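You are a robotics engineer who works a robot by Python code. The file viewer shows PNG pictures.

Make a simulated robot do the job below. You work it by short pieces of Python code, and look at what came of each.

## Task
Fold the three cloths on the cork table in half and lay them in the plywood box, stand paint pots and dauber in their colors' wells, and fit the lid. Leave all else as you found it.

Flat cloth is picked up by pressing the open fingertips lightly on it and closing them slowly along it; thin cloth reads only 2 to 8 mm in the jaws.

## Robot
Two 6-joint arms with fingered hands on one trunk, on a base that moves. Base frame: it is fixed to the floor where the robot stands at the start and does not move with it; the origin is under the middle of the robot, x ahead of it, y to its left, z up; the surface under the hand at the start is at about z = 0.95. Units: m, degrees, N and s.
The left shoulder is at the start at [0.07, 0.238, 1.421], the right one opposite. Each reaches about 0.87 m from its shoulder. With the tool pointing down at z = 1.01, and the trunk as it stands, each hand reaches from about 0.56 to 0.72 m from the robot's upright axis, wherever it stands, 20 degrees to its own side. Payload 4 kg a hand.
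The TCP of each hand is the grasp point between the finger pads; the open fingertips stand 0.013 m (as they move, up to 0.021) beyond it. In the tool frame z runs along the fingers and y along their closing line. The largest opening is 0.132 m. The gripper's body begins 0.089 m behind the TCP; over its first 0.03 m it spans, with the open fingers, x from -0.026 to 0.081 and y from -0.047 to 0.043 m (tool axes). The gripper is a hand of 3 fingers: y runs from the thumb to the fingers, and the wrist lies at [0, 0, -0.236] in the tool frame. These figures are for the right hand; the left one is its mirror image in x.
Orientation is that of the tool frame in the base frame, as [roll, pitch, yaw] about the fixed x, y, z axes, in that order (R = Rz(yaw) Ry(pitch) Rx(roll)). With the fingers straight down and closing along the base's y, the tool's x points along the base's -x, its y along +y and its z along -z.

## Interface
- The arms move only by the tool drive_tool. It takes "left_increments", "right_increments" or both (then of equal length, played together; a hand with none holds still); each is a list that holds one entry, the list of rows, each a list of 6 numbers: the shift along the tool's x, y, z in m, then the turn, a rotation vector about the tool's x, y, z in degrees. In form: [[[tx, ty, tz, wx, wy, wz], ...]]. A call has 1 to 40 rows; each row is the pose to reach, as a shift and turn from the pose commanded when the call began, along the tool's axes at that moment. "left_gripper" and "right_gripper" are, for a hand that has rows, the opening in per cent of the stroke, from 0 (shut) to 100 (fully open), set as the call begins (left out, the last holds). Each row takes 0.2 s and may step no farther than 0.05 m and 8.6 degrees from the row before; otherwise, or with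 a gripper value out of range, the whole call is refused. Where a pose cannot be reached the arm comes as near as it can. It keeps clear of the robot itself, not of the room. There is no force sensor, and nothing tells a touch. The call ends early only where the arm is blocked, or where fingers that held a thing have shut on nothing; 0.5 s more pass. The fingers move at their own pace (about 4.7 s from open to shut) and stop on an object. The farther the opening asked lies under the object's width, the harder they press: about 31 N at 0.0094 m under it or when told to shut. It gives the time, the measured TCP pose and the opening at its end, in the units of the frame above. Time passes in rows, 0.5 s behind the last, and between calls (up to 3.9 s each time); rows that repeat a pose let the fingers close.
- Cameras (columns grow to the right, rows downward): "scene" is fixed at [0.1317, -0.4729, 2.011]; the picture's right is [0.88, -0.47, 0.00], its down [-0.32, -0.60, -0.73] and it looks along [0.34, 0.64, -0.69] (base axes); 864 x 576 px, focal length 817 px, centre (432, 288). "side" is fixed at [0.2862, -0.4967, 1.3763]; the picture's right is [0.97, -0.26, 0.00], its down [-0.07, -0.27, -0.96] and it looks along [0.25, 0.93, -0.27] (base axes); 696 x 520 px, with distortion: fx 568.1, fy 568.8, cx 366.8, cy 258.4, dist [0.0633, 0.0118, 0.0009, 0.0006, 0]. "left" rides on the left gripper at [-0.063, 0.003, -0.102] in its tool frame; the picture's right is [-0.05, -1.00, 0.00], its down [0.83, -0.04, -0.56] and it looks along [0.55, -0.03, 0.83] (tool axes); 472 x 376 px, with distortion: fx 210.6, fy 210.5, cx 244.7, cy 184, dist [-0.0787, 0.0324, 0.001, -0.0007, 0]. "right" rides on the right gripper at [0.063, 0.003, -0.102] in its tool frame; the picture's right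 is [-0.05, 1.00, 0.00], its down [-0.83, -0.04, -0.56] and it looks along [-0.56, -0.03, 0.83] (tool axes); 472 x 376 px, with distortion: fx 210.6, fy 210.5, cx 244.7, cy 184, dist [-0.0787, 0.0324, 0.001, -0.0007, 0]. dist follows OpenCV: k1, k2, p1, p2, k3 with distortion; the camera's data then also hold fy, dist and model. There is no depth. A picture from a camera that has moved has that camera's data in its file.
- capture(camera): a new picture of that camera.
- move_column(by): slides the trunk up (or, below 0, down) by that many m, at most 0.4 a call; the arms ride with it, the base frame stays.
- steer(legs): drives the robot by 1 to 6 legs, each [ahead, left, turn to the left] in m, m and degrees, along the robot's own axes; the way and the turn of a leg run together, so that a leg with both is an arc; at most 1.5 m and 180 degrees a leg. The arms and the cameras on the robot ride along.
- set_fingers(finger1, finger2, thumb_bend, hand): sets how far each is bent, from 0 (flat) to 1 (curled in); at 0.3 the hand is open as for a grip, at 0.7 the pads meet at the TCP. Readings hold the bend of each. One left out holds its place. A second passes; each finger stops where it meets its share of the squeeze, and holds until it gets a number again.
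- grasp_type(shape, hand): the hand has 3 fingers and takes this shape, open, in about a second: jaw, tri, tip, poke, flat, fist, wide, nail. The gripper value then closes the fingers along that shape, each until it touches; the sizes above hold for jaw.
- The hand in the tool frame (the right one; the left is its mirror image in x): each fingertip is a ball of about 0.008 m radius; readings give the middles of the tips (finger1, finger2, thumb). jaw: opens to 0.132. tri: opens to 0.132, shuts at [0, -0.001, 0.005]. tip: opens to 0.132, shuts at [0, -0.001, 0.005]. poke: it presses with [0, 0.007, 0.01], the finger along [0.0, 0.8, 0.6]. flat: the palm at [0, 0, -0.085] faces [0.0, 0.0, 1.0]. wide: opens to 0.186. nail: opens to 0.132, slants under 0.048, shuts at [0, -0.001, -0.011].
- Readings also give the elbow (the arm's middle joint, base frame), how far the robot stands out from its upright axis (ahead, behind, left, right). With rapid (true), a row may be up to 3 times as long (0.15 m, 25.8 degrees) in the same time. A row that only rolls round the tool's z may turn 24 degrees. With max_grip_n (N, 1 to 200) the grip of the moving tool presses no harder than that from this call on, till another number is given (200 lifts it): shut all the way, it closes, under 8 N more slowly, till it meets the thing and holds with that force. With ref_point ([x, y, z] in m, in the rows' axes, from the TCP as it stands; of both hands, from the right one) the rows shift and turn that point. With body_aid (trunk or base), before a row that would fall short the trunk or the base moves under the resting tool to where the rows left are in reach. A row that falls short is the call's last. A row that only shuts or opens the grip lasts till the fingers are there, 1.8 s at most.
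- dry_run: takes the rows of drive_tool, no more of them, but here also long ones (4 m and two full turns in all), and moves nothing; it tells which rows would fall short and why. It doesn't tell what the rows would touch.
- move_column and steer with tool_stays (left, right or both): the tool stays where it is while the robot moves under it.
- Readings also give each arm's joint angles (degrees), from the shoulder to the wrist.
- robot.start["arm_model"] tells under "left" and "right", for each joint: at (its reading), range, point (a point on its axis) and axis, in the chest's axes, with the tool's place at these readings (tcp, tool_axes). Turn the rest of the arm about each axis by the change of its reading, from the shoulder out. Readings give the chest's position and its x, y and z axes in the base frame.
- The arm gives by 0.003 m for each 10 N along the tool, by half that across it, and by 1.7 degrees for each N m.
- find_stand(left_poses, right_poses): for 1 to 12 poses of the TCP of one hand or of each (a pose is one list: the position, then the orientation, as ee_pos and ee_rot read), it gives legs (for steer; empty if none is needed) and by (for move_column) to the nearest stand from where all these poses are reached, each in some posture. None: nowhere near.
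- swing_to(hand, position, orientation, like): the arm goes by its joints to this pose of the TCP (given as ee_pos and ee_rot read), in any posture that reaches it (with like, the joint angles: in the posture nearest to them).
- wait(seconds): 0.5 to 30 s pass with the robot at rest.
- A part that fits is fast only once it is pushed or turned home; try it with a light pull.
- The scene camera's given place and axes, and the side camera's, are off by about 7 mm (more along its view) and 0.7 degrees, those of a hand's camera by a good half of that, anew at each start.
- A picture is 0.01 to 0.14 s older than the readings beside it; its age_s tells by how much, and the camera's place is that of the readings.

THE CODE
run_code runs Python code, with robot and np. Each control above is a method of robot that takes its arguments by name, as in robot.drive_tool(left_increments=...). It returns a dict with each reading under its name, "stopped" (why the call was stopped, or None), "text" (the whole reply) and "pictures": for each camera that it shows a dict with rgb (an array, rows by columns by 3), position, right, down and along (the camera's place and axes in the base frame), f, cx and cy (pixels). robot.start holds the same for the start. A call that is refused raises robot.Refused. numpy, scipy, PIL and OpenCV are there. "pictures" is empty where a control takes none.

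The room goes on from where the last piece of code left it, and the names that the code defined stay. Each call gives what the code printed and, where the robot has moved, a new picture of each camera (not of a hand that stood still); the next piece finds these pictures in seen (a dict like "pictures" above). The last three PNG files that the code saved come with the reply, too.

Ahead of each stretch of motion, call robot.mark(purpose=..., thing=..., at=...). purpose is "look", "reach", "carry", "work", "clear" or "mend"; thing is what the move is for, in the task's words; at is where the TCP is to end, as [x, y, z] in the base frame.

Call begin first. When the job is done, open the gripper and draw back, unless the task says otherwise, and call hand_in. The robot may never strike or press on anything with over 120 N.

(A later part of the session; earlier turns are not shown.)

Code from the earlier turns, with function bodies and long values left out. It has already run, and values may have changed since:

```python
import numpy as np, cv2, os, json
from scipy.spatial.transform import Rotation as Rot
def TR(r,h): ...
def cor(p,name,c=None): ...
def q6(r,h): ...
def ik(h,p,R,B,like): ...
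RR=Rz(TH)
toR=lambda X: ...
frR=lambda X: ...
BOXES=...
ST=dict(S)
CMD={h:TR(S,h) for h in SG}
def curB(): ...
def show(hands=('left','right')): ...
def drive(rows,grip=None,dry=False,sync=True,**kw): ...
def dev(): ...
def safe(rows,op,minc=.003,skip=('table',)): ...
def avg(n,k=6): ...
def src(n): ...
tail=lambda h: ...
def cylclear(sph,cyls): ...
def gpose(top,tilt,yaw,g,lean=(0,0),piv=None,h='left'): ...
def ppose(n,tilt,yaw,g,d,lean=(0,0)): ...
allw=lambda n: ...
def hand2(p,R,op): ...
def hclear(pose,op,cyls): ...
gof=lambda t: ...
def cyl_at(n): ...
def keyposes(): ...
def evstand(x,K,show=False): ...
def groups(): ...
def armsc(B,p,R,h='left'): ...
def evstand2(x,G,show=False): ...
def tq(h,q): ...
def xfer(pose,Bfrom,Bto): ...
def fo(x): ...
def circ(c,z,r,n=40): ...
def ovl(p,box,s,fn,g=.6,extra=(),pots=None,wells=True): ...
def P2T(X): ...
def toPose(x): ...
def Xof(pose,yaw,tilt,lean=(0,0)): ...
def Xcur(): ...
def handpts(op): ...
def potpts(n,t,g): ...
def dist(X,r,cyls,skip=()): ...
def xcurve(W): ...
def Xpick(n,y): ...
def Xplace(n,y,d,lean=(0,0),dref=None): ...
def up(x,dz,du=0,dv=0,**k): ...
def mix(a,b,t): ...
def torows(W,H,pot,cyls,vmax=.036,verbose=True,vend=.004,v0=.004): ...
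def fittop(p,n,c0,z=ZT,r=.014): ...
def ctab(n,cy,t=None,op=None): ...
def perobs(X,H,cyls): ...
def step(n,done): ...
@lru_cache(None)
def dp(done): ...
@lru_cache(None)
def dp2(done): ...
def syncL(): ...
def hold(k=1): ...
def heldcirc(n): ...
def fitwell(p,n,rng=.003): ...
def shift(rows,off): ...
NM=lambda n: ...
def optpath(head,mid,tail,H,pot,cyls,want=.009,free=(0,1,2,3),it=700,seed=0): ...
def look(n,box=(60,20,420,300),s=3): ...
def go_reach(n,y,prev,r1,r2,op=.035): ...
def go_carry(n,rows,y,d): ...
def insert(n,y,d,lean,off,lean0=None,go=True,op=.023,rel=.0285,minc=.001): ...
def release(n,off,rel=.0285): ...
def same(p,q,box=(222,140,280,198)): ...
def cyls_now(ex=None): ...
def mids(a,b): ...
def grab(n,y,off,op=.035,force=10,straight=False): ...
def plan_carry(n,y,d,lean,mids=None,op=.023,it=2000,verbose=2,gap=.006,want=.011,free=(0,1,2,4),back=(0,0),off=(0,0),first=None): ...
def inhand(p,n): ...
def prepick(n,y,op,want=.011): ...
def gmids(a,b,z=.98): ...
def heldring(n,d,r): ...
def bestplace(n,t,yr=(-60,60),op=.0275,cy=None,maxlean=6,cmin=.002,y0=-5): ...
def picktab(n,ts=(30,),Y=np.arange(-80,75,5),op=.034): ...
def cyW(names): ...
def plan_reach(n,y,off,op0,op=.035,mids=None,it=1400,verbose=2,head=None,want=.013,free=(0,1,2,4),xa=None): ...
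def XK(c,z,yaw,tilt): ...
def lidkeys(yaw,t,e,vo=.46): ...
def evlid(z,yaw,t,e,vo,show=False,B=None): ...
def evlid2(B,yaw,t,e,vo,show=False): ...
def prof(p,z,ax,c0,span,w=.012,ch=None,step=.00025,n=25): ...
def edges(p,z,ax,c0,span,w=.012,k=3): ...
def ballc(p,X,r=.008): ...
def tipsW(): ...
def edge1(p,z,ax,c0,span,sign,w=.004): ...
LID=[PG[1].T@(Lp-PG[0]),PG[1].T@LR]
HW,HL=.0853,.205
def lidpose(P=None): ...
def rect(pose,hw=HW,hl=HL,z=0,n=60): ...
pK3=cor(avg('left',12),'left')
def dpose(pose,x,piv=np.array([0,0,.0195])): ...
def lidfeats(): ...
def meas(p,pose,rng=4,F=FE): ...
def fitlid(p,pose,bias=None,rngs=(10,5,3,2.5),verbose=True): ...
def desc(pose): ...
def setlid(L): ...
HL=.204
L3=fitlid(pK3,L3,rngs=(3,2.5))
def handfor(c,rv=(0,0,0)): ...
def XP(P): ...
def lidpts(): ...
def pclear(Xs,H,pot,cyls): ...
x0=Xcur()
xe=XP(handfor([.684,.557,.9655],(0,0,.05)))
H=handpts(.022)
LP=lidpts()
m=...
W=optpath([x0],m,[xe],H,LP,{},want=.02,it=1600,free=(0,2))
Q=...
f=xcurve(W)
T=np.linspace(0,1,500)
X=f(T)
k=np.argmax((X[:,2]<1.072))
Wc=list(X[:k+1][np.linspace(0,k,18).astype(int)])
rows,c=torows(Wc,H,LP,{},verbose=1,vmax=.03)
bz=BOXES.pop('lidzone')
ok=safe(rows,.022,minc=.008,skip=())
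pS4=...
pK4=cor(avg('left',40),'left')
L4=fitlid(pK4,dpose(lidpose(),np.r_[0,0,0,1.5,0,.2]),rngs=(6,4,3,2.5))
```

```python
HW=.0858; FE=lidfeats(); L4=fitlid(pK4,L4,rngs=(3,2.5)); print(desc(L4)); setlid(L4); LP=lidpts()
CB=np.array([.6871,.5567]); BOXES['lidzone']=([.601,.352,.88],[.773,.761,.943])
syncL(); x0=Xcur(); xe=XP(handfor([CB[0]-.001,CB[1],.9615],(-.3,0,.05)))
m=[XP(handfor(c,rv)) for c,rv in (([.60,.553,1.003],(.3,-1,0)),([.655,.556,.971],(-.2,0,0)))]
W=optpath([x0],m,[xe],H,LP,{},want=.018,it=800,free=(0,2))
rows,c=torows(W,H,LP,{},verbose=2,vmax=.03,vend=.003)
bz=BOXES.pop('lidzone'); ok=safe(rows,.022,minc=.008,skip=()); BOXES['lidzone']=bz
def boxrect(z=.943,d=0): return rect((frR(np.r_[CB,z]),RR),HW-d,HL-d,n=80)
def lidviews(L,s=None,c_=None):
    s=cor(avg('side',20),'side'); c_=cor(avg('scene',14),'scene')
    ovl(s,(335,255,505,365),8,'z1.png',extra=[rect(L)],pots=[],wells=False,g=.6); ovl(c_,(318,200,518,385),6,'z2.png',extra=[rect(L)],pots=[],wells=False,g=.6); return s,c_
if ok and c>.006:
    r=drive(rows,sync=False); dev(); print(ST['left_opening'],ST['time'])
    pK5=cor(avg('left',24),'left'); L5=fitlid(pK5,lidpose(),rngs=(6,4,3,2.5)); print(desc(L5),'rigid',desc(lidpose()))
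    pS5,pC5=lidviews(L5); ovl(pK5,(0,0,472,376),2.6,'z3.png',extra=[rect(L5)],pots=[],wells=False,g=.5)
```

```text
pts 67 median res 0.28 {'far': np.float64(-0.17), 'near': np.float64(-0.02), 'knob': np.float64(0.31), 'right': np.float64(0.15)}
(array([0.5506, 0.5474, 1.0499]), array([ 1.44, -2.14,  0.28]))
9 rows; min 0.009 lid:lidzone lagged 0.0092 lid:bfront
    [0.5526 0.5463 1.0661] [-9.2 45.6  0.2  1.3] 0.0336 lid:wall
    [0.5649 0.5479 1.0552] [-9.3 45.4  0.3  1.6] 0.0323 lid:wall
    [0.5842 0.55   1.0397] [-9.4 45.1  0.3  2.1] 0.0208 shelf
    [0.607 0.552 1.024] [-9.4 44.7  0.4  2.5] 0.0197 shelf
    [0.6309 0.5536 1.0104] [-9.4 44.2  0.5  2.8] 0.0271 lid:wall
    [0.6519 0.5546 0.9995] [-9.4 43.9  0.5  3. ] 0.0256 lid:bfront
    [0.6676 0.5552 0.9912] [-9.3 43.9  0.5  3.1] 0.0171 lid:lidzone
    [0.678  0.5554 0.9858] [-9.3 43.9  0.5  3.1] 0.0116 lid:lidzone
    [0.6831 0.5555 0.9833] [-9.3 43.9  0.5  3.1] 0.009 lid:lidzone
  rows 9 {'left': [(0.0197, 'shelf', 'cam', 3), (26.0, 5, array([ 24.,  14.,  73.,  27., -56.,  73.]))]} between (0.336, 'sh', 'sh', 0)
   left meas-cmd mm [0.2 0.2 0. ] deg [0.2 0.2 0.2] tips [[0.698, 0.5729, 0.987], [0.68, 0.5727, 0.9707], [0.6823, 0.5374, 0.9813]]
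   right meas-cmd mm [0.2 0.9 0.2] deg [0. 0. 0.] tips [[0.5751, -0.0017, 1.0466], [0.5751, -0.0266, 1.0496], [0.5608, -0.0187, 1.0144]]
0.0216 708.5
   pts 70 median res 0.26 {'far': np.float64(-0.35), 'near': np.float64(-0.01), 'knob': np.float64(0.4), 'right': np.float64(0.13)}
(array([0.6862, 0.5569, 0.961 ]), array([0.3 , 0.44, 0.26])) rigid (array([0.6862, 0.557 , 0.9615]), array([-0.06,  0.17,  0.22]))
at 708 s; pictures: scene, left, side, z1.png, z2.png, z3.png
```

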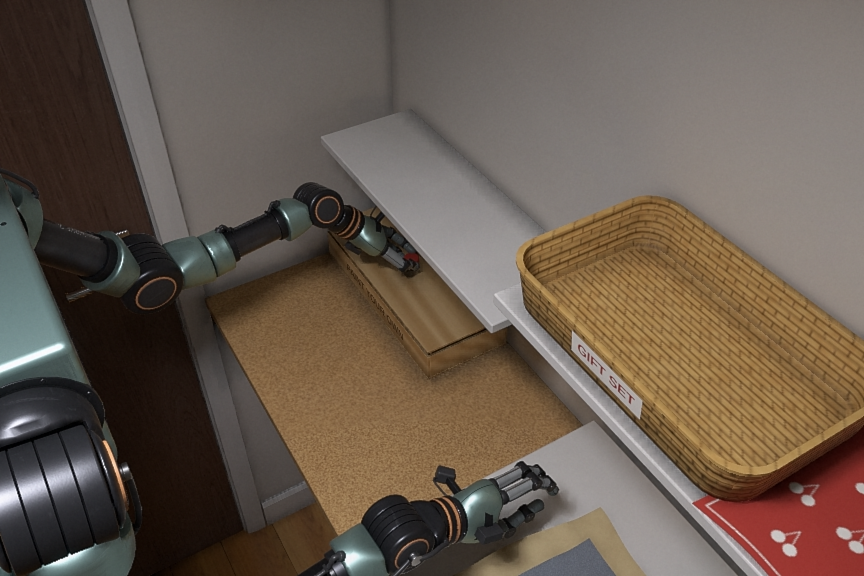

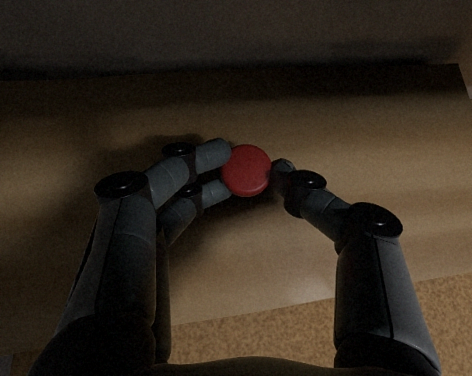

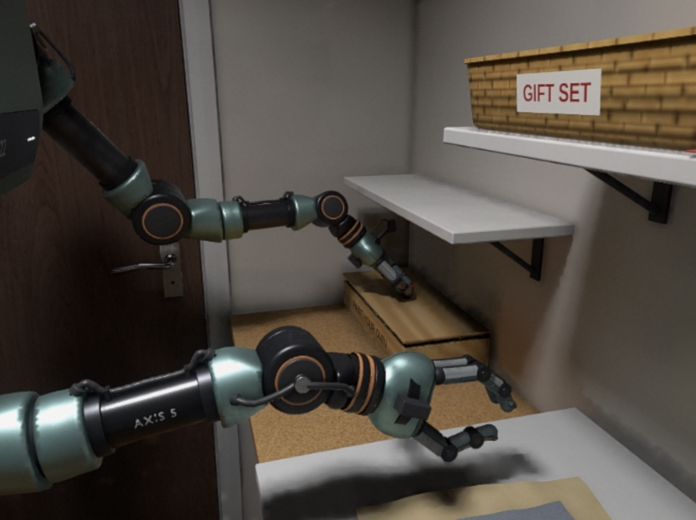

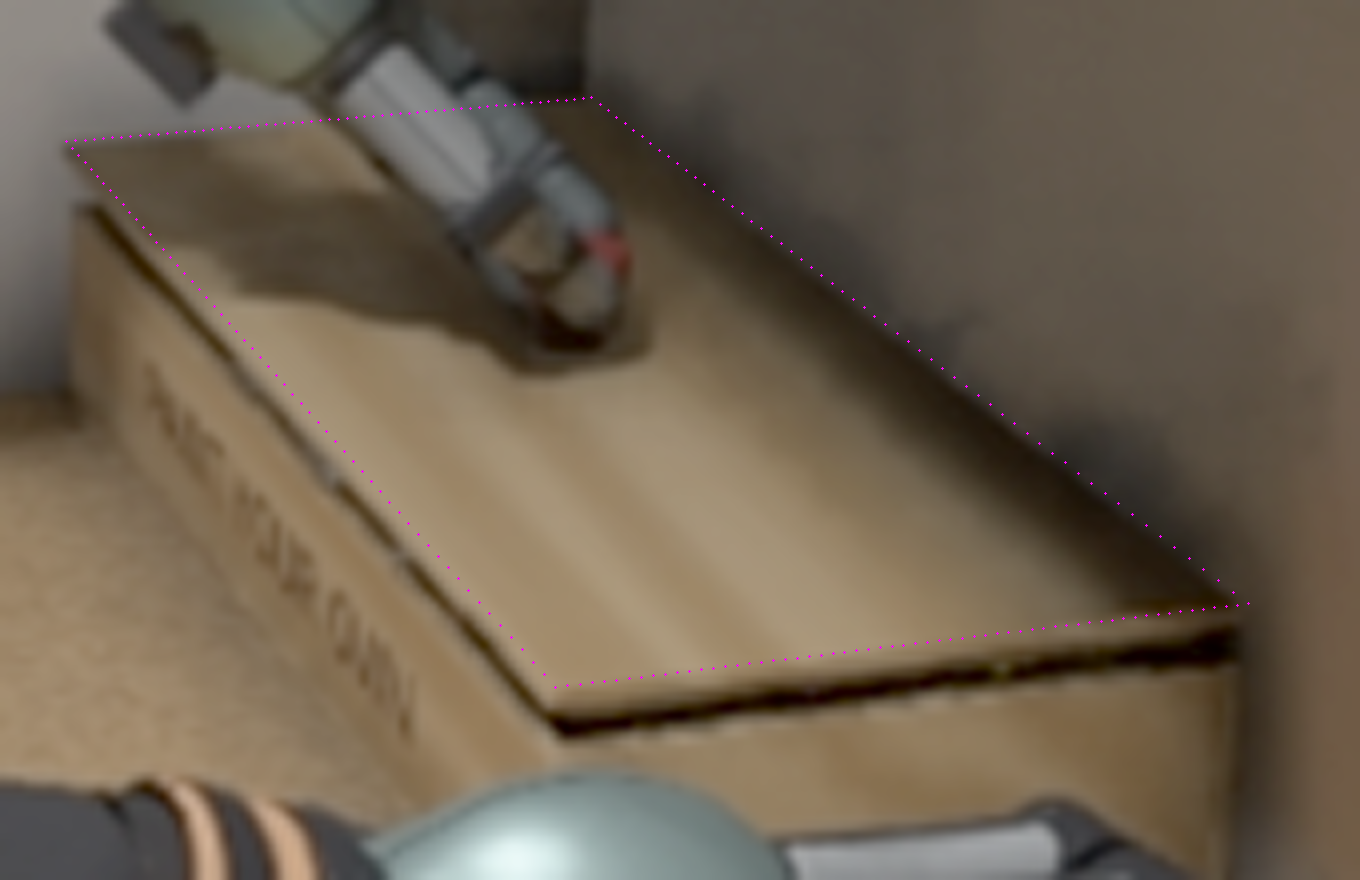

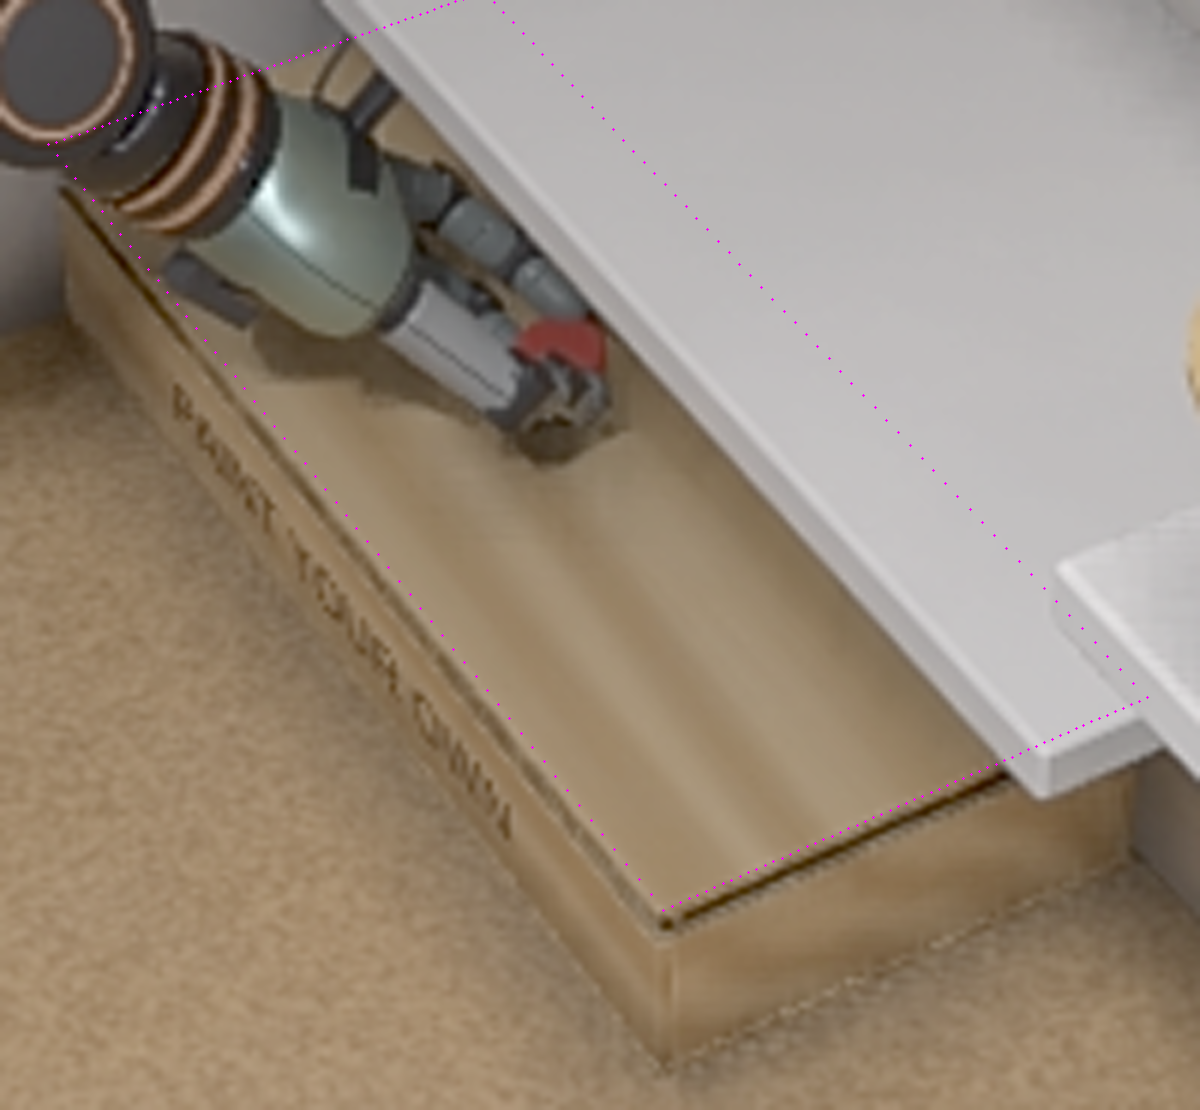

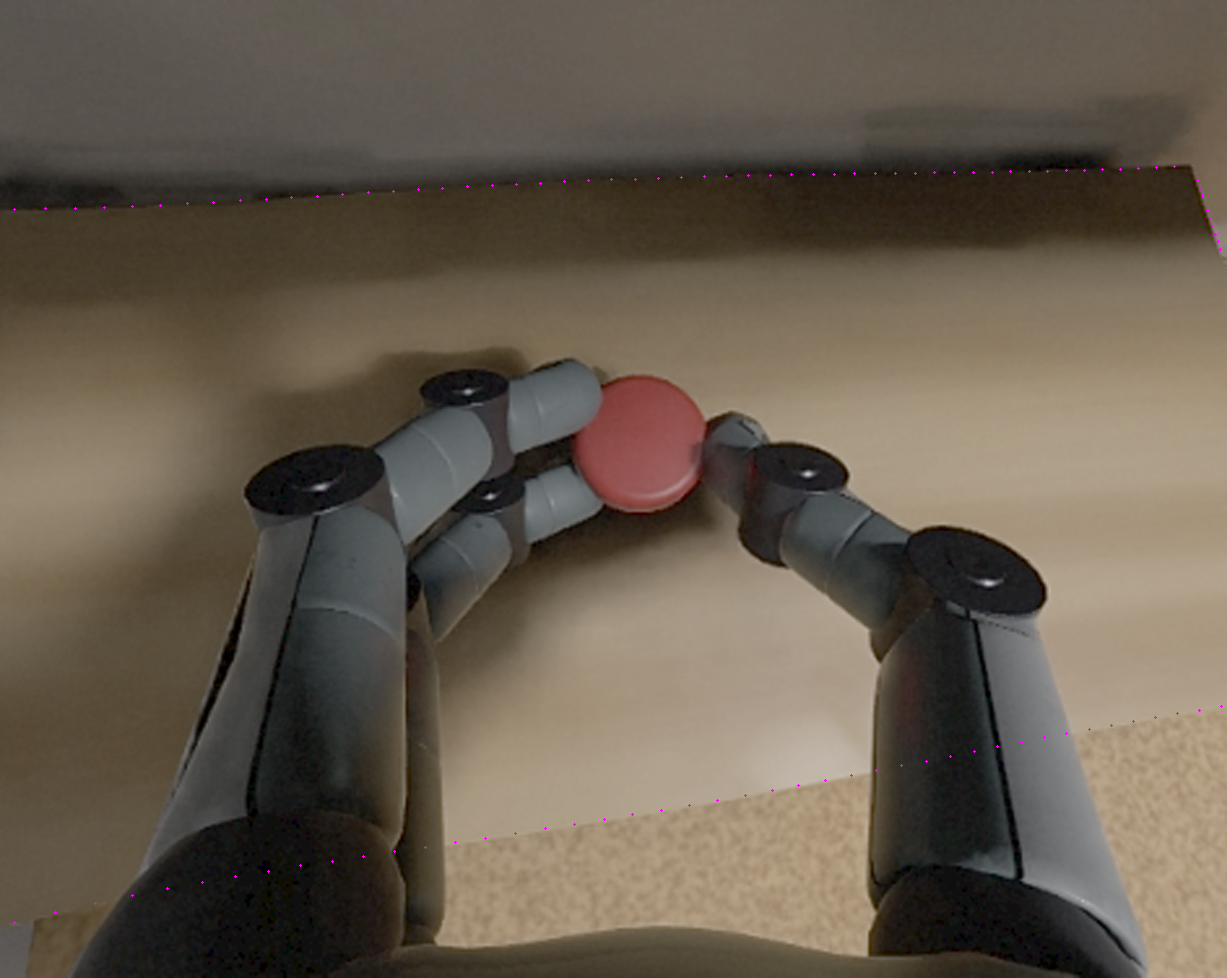

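```python
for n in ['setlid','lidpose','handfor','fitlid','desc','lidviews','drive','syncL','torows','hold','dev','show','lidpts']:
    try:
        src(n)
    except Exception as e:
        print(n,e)
print(L5, CB)
print(desc(L5))
print(Xcur())
```

```text
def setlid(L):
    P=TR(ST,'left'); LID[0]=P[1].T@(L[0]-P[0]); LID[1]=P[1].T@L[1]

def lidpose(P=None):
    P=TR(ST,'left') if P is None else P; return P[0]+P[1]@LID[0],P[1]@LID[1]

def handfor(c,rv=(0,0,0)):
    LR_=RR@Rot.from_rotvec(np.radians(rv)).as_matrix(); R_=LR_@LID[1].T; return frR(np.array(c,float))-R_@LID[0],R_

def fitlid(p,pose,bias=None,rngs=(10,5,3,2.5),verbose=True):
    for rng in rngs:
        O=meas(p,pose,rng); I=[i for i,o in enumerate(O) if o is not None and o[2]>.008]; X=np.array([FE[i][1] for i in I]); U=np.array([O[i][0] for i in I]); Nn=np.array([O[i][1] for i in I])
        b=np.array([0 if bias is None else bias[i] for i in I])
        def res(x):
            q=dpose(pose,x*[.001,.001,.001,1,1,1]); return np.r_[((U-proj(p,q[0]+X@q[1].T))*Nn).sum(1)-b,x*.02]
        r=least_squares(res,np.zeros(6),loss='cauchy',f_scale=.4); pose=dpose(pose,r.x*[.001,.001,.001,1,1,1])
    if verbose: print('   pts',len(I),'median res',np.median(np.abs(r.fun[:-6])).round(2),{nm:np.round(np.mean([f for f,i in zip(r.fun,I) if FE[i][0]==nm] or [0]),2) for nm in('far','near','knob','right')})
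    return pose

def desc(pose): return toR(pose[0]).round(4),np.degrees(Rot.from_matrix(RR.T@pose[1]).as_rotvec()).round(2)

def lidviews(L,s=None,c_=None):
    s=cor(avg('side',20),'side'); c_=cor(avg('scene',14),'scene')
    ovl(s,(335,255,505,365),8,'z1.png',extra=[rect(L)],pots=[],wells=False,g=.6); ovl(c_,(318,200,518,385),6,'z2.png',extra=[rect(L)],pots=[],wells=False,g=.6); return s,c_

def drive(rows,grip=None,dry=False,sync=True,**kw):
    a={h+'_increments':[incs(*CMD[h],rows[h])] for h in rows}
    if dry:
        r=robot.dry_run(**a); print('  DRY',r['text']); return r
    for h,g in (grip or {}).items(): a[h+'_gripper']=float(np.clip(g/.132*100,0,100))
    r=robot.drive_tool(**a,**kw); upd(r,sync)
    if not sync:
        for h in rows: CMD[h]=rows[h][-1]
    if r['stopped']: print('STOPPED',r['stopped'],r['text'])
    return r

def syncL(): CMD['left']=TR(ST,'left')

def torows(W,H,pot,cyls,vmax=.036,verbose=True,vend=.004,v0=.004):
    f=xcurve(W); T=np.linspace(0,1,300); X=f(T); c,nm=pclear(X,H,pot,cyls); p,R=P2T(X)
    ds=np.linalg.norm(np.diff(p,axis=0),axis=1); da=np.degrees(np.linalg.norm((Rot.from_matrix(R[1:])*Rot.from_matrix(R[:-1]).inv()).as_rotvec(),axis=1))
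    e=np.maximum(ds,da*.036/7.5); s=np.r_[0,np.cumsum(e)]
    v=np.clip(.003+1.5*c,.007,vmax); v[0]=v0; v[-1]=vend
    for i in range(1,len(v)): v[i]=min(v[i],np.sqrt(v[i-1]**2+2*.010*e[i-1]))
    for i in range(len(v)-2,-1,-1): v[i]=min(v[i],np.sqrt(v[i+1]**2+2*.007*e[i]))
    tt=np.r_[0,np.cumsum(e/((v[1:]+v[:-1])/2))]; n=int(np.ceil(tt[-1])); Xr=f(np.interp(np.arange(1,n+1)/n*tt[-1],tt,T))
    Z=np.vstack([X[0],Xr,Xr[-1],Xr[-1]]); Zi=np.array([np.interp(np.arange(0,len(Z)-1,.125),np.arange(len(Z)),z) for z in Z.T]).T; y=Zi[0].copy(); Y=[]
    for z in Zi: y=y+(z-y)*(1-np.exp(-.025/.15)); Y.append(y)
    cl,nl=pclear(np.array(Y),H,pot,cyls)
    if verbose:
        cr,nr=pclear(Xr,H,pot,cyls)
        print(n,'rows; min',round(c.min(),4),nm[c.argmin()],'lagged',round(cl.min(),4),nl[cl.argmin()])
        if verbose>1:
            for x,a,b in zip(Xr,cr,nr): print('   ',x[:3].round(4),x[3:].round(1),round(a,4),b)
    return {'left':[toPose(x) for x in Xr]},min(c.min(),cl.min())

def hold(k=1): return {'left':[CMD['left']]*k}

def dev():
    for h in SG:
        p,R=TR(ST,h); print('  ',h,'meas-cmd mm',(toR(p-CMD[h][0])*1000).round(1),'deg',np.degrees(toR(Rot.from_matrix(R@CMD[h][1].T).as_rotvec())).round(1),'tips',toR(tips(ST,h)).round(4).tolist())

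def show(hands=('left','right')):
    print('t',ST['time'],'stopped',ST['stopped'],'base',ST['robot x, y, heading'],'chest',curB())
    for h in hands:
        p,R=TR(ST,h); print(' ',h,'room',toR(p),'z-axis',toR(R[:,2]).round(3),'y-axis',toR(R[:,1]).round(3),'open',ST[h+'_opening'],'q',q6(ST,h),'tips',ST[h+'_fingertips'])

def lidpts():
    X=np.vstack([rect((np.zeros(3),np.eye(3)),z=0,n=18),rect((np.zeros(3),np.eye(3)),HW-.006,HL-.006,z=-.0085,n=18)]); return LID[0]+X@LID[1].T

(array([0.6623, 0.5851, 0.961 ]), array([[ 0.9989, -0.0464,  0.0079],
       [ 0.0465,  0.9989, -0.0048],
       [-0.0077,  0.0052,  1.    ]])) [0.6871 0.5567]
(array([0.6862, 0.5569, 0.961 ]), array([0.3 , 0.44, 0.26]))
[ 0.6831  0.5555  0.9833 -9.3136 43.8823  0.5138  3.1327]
at 708 s; pictures: none, as the robot has not moved
```

```python
setlid(L5); syncL()
pK6=cor(avg('left',10),'left')
L6=fitlid(pK6,lidpose(),rngs=(6,4,3,2.5)); print(desc(L6))
pS6,pC6=lidviews(L6)
from PIL import Image
Image.fromarray(np.clip(pK6['rgb'],0,255).astype(np.uint8)).resize((1416,1128),Image.LANCZOS).save('z3.png')
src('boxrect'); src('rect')
show(('left',))
```

```text
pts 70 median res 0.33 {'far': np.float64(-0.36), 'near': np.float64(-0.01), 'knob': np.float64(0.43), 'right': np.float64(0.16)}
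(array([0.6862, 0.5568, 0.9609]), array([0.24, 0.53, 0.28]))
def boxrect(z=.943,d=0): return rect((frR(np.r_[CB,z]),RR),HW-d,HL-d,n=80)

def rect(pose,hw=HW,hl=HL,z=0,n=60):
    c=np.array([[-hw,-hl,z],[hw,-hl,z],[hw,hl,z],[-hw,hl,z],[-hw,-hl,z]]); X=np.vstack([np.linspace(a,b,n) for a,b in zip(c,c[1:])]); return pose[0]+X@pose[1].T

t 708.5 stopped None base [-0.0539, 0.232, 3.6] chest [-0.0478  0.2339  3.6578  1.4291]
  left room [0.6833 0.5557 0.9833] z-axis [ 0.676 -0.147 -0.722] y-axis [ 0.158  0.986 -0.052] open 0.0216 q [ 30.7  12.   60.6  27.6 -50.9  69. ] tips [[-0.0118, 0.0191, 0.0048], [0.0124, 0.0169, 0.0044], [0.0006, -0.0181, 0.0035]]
at 708 s; pictures: z1.png, z2.png, z3.png
```

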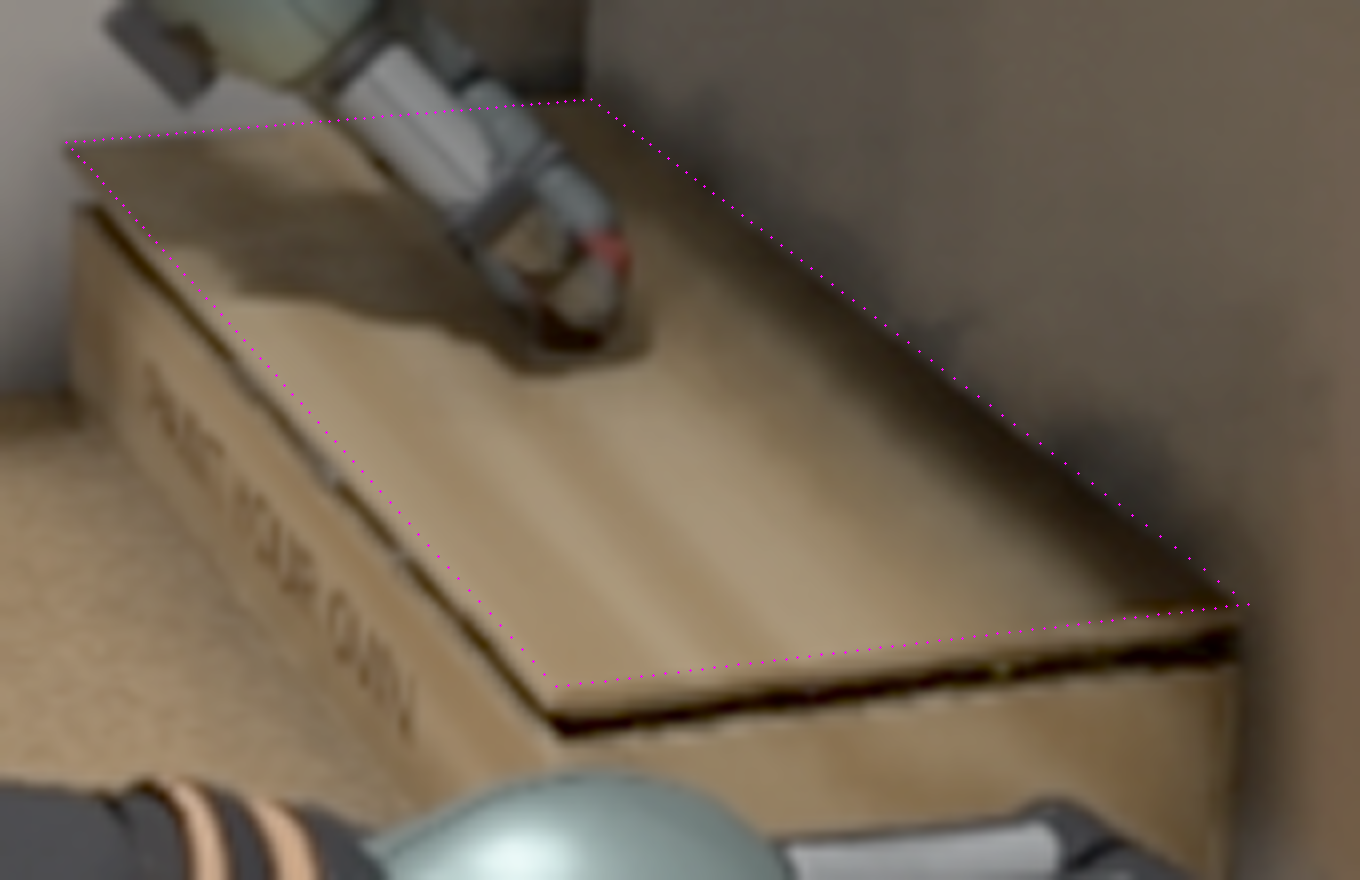

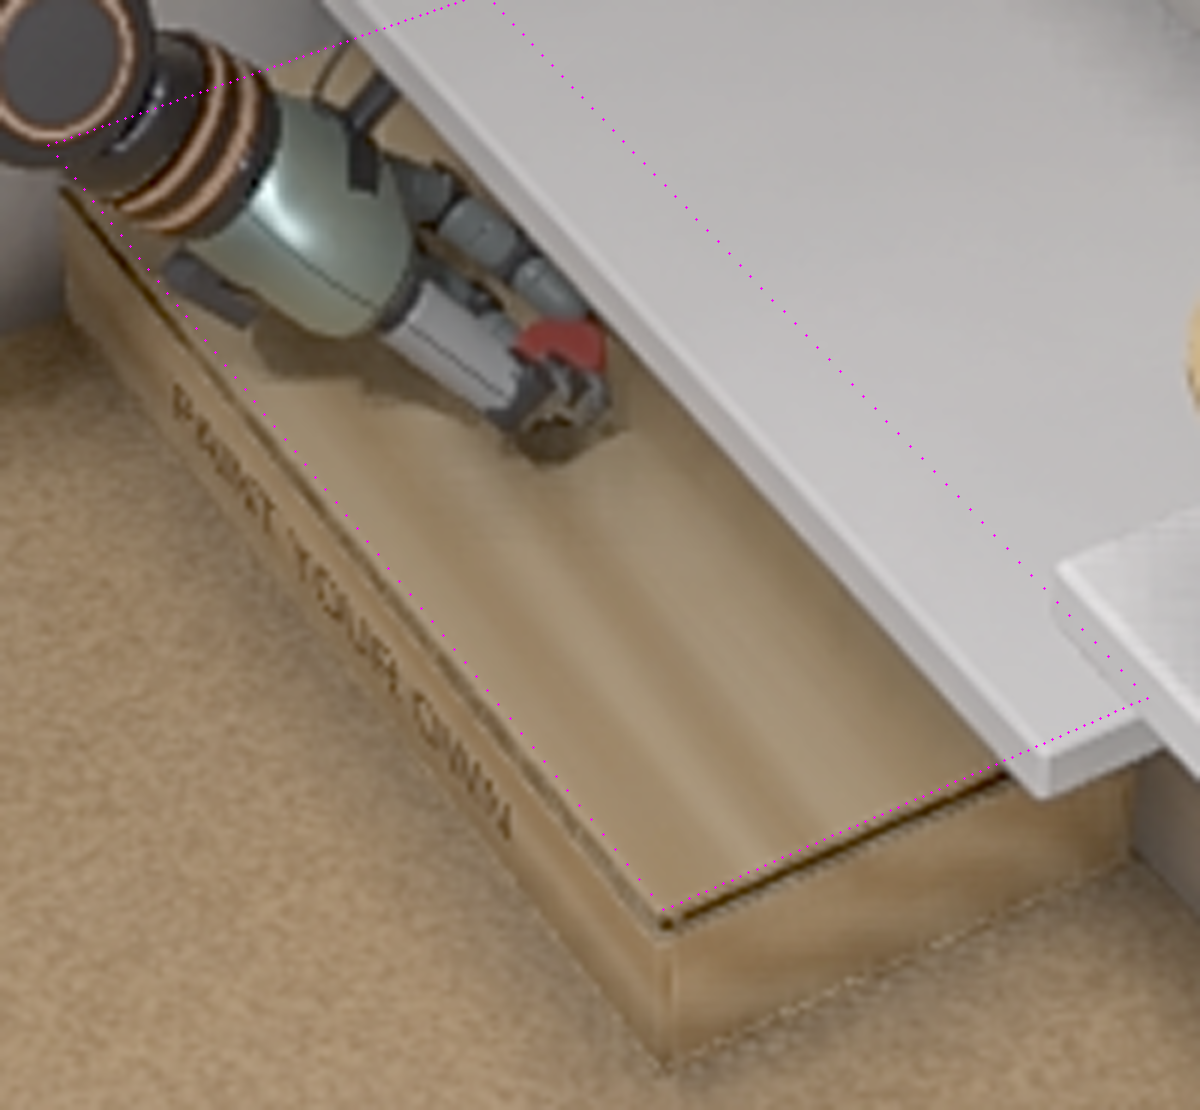

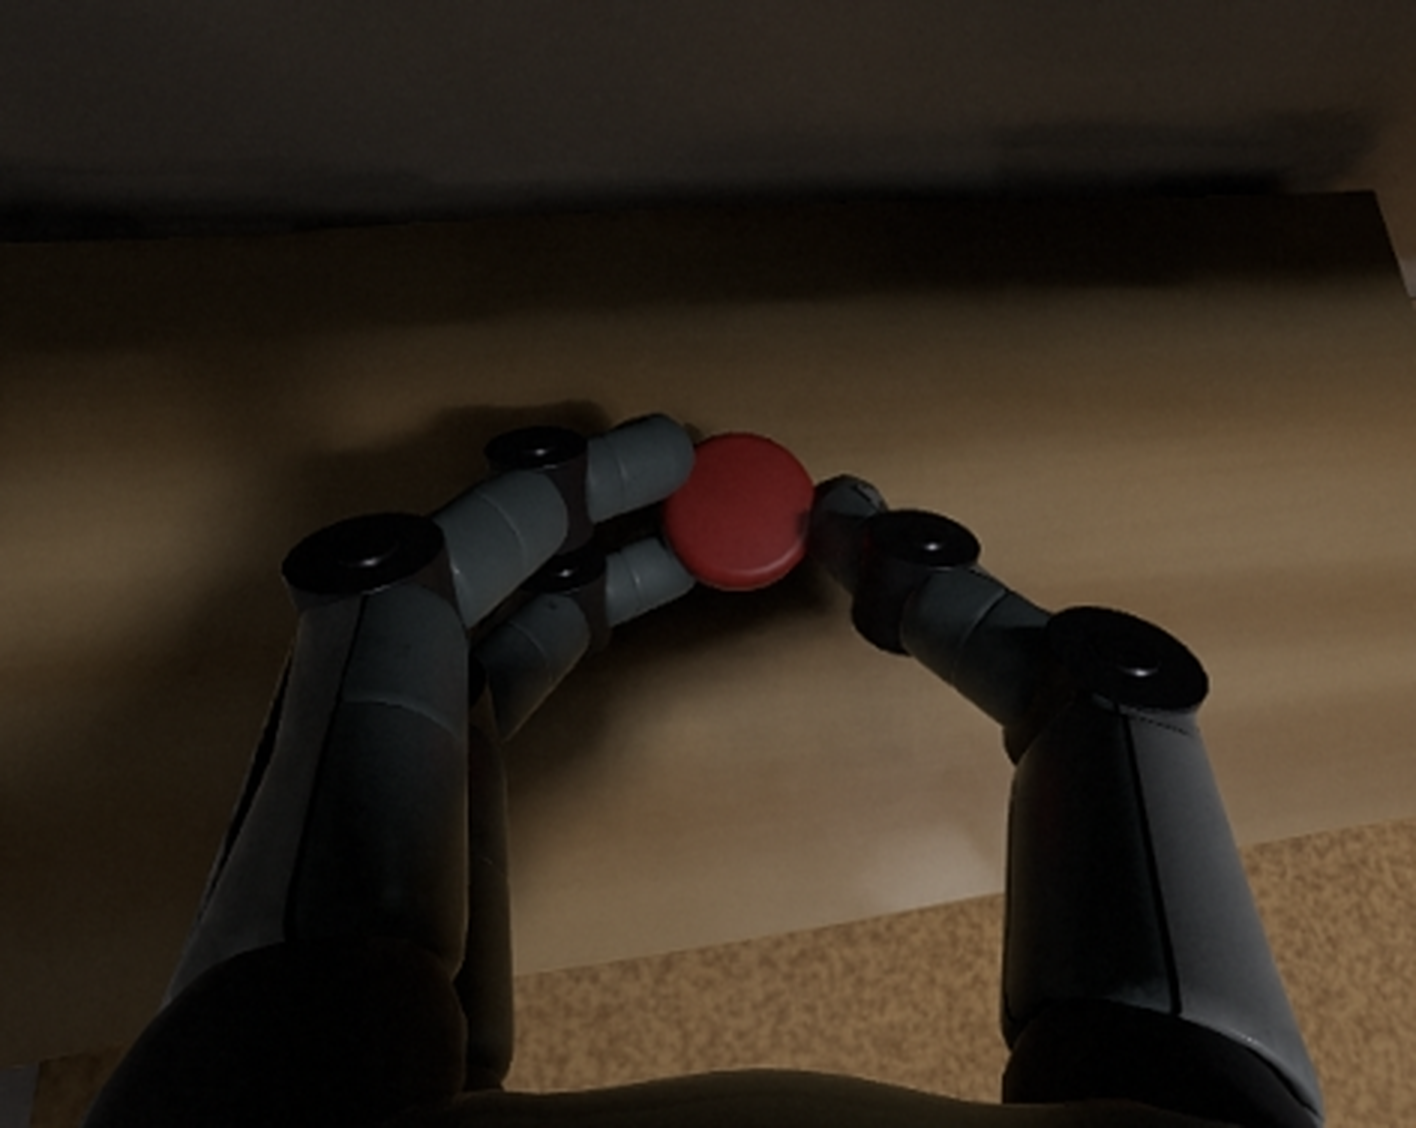

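```python
Lm=(0.5*(L5[0]+L6[0]),(Rot.from_matrix([L5[1],L6[1]]).mean()).as_matrix())
setlid(Lm); syncL()
c0,r0=desc(Lm)
cT=np.array([0.6873,0.5567,0.9470]); rT=np.array([-0.1,0.05,0.05])
prof=[(0.45,0.9590),(0.9,0.9560),(1,0.9530),(1,0.9505),(1,0.9485),(1,0.9470)]
rows=[]
for s,z in prof:
    c=c0+(cT-c0)*s; c[2]=z
    rows.append(handfor(c,r0+(rT-r0)*s))
for p,R in rows: print(toR(p).round(4))
robot.mark(purpose='carry',thing='lid',at=[float(v) for v in rows[-1][0]])
r=drive({'left':rows},sync=False)
dev(); print(ST['left_opening'])
pK7=cor(avg('left',10),'left')
print('pred',desc(lidpose()))
L7=fitlid(pK7,lidpose(),rngs=(6,4,3,2.5)); print(desc(L7))
pS7,pC7=lidviews(L7)
```

```text
[0.6837 0.5557 0.9814]
[0.6841 0.5557 0.9784]
[0.6842 0.5557 0.9754]
[0.6842 0.5557 0.9729]
[0.6842 0.5557 0.9709]
[0.6842 0.5557 0.9694]
   left meas-cmd mm [-0.   0.7  1.2] deg [ 0.  -0.   0.2] tips [[0.6989, 0.5737, 0.9743], [0.681, 0.5734, 0.9579], [0.6833, 0.5381, 0.9687]]
   right meas-cmd mm [0.  0.8 0.4] deg [-0.1 -0.  -0. ] tips [[0.5749, -0.0018, 1.0468], [0.5749, -0.0266, 1.0498], [0.5606, -0.0189, 1.0146]]
0.0216
pred (array([0.6873, 0.5575, 0.9482]), array([-0.07,  0.02,  0.3 ]))
   pts 70 median res 0.23 {'far': np.float64(-0.15), 'near': np.float64(-0.01), 'knob': np.float64(0.45), 'right': np.float64(0.14)}
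(array([0.6872, 0.5573, 0.9484]), array([-0.24,  0.21,  0.17]))
at 710 s; pictures: scene, left, side, z1.png, z2.png
```

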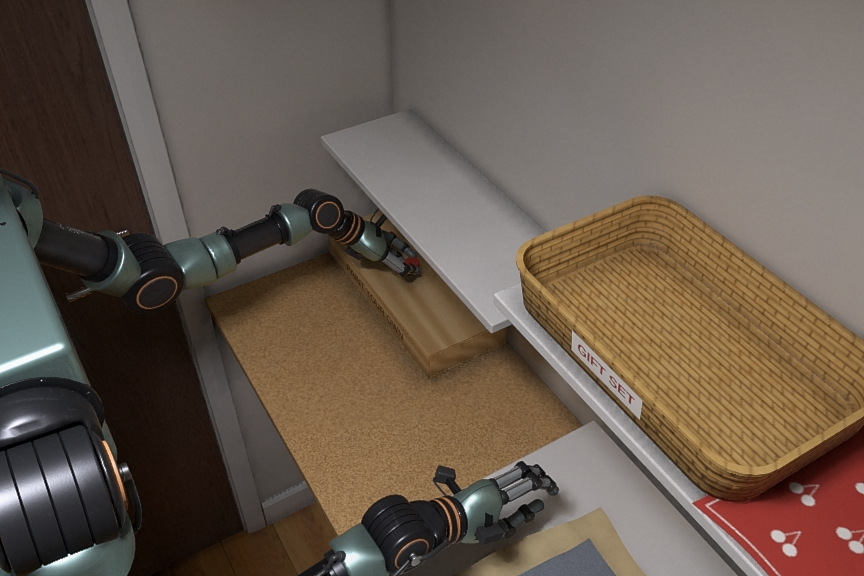

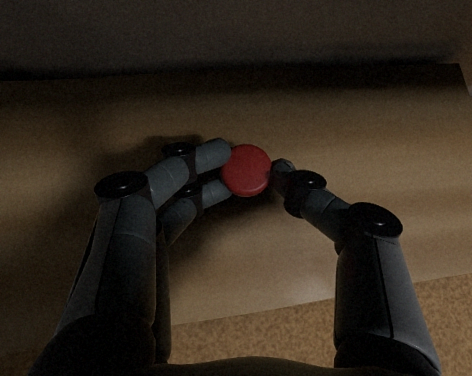

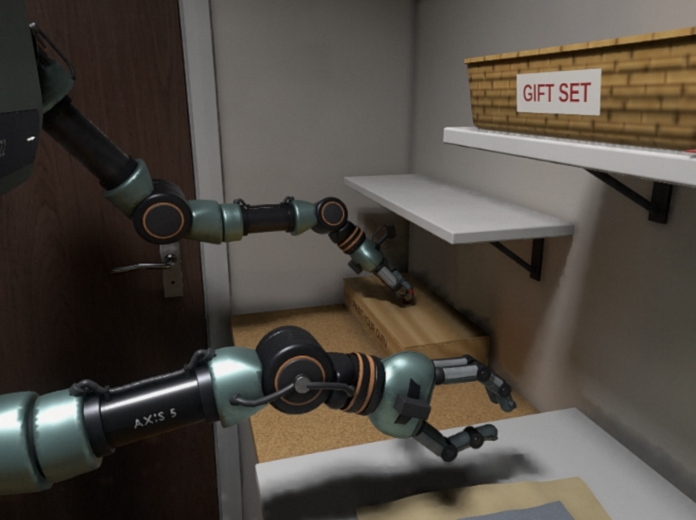

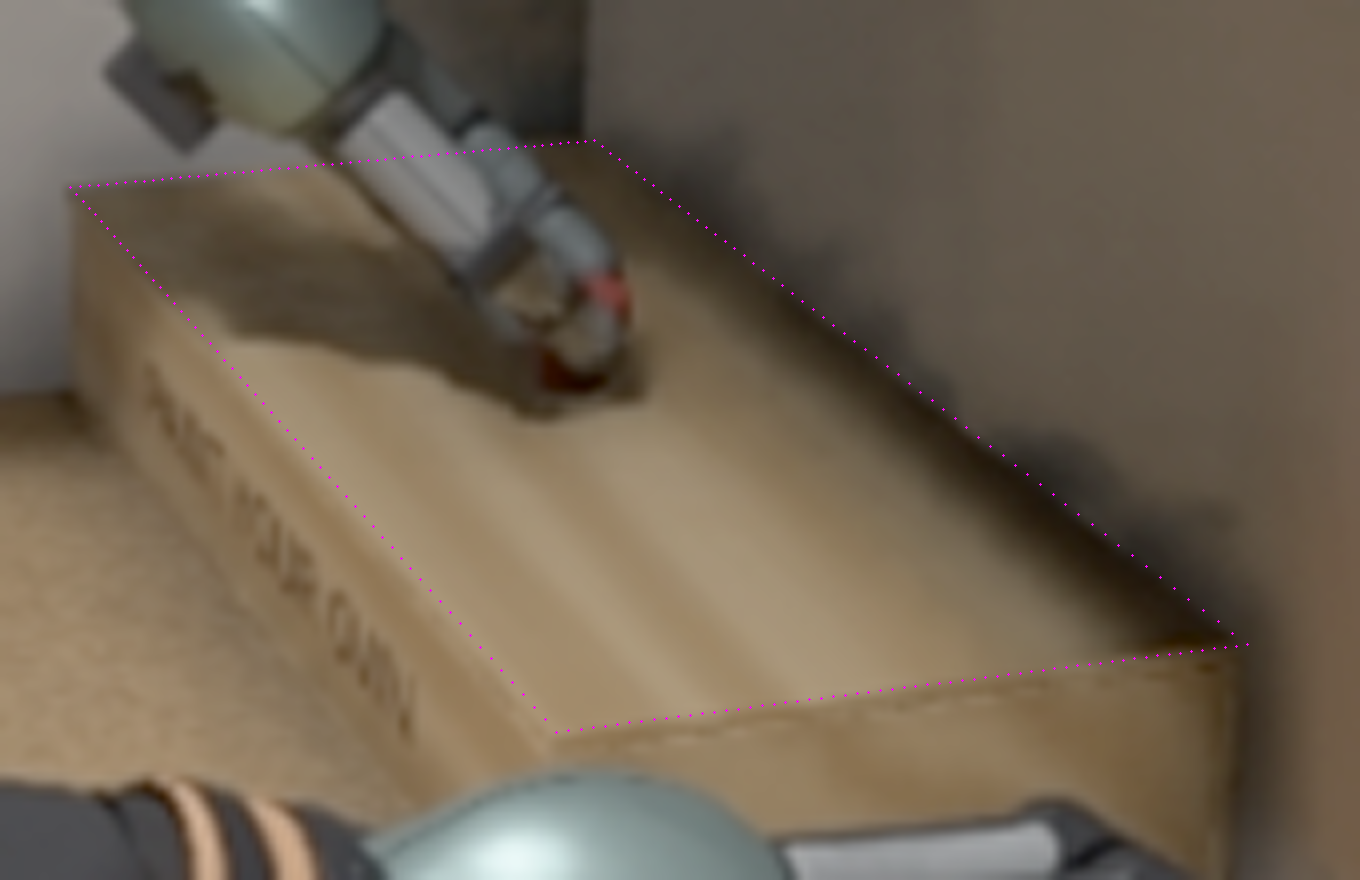

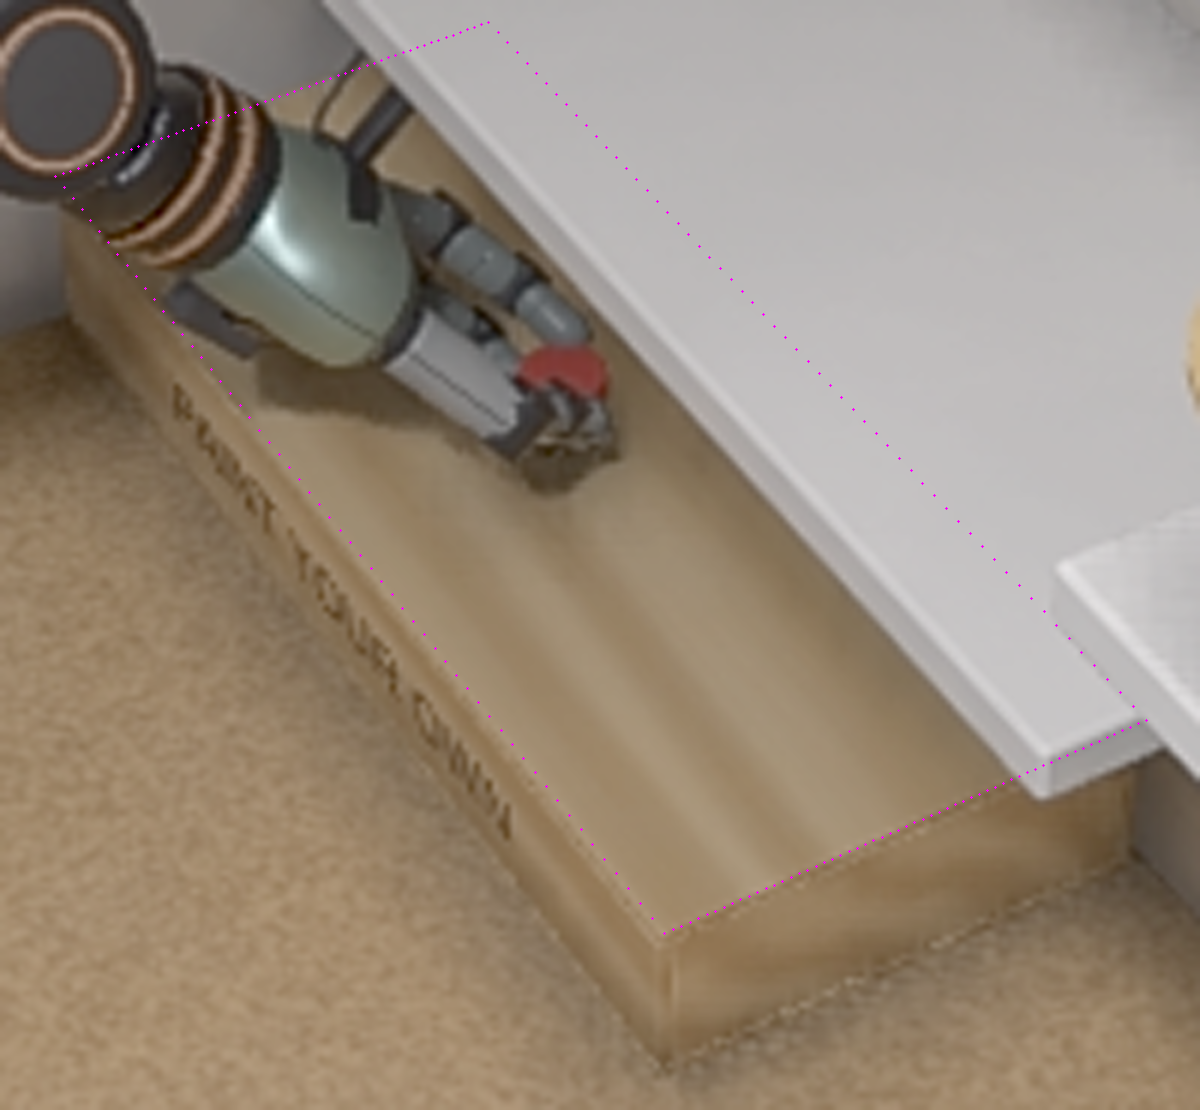

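```python
P0=CMD['left']; PN=TR(ST,'left')
rows=[(P0[0]+np.array([0,0,-d]),P0[1]) for d in (.002,.004,.006)]
robot.mark(purpose='work',thing='lid',at=[float(v) for v in PN[0]])
r=drive({'left':rows},sync=False)
dev(); print(ST['left_opening'], toR(TR(ST,'left')[0]).round(4), toR(PN[0]).round(4))
pK8=cor(avg('left',10),'left')
print('pred',desc(lidpose()))
L8=fitlid(pK8,lidpose(),rngs=(8,6,4,3,2.5)); print(desc(L8))
pS8,pC8=lidviews(L8)
```

```text
left meas-cmd mm [0.1 0.6 6.4] deg [ 0.1 -0.3  0.2] tips [[0.6983, 0.5735, 0.9745], [0.681, 0.5721, 0.9577], [0.6834, 0.538, 0.9679]]
   right meas-cmd mm [-0.9  0.2  0.7] deg [ 0.  -0.1  0. ] tips [[0.574, -0.0024, 1.0471], [0.574, -0.0272, 1.0501], [0.5597, -0.0194, 1.0149]]
0.0216 [0.6843 0.5563 0.9698] [0.6842 0.5564 0.9706]
pred (array([0.6875, 0.5574, 0.9475]), array([-0.03, -0.29,  0.27]))
   pts 70 median res 0.31 {'far': np.float64(-0.13), 'near': np.float64(-0.02), 'knob': np.float64(0.49), 'right': np.float64(0.01)}
(array([0.687 , 0.5571, 0.9483]), array([-0.17, -0.01,  0.19]))
at 711 s; pictures: scene, side, z1.png, z2.png
```

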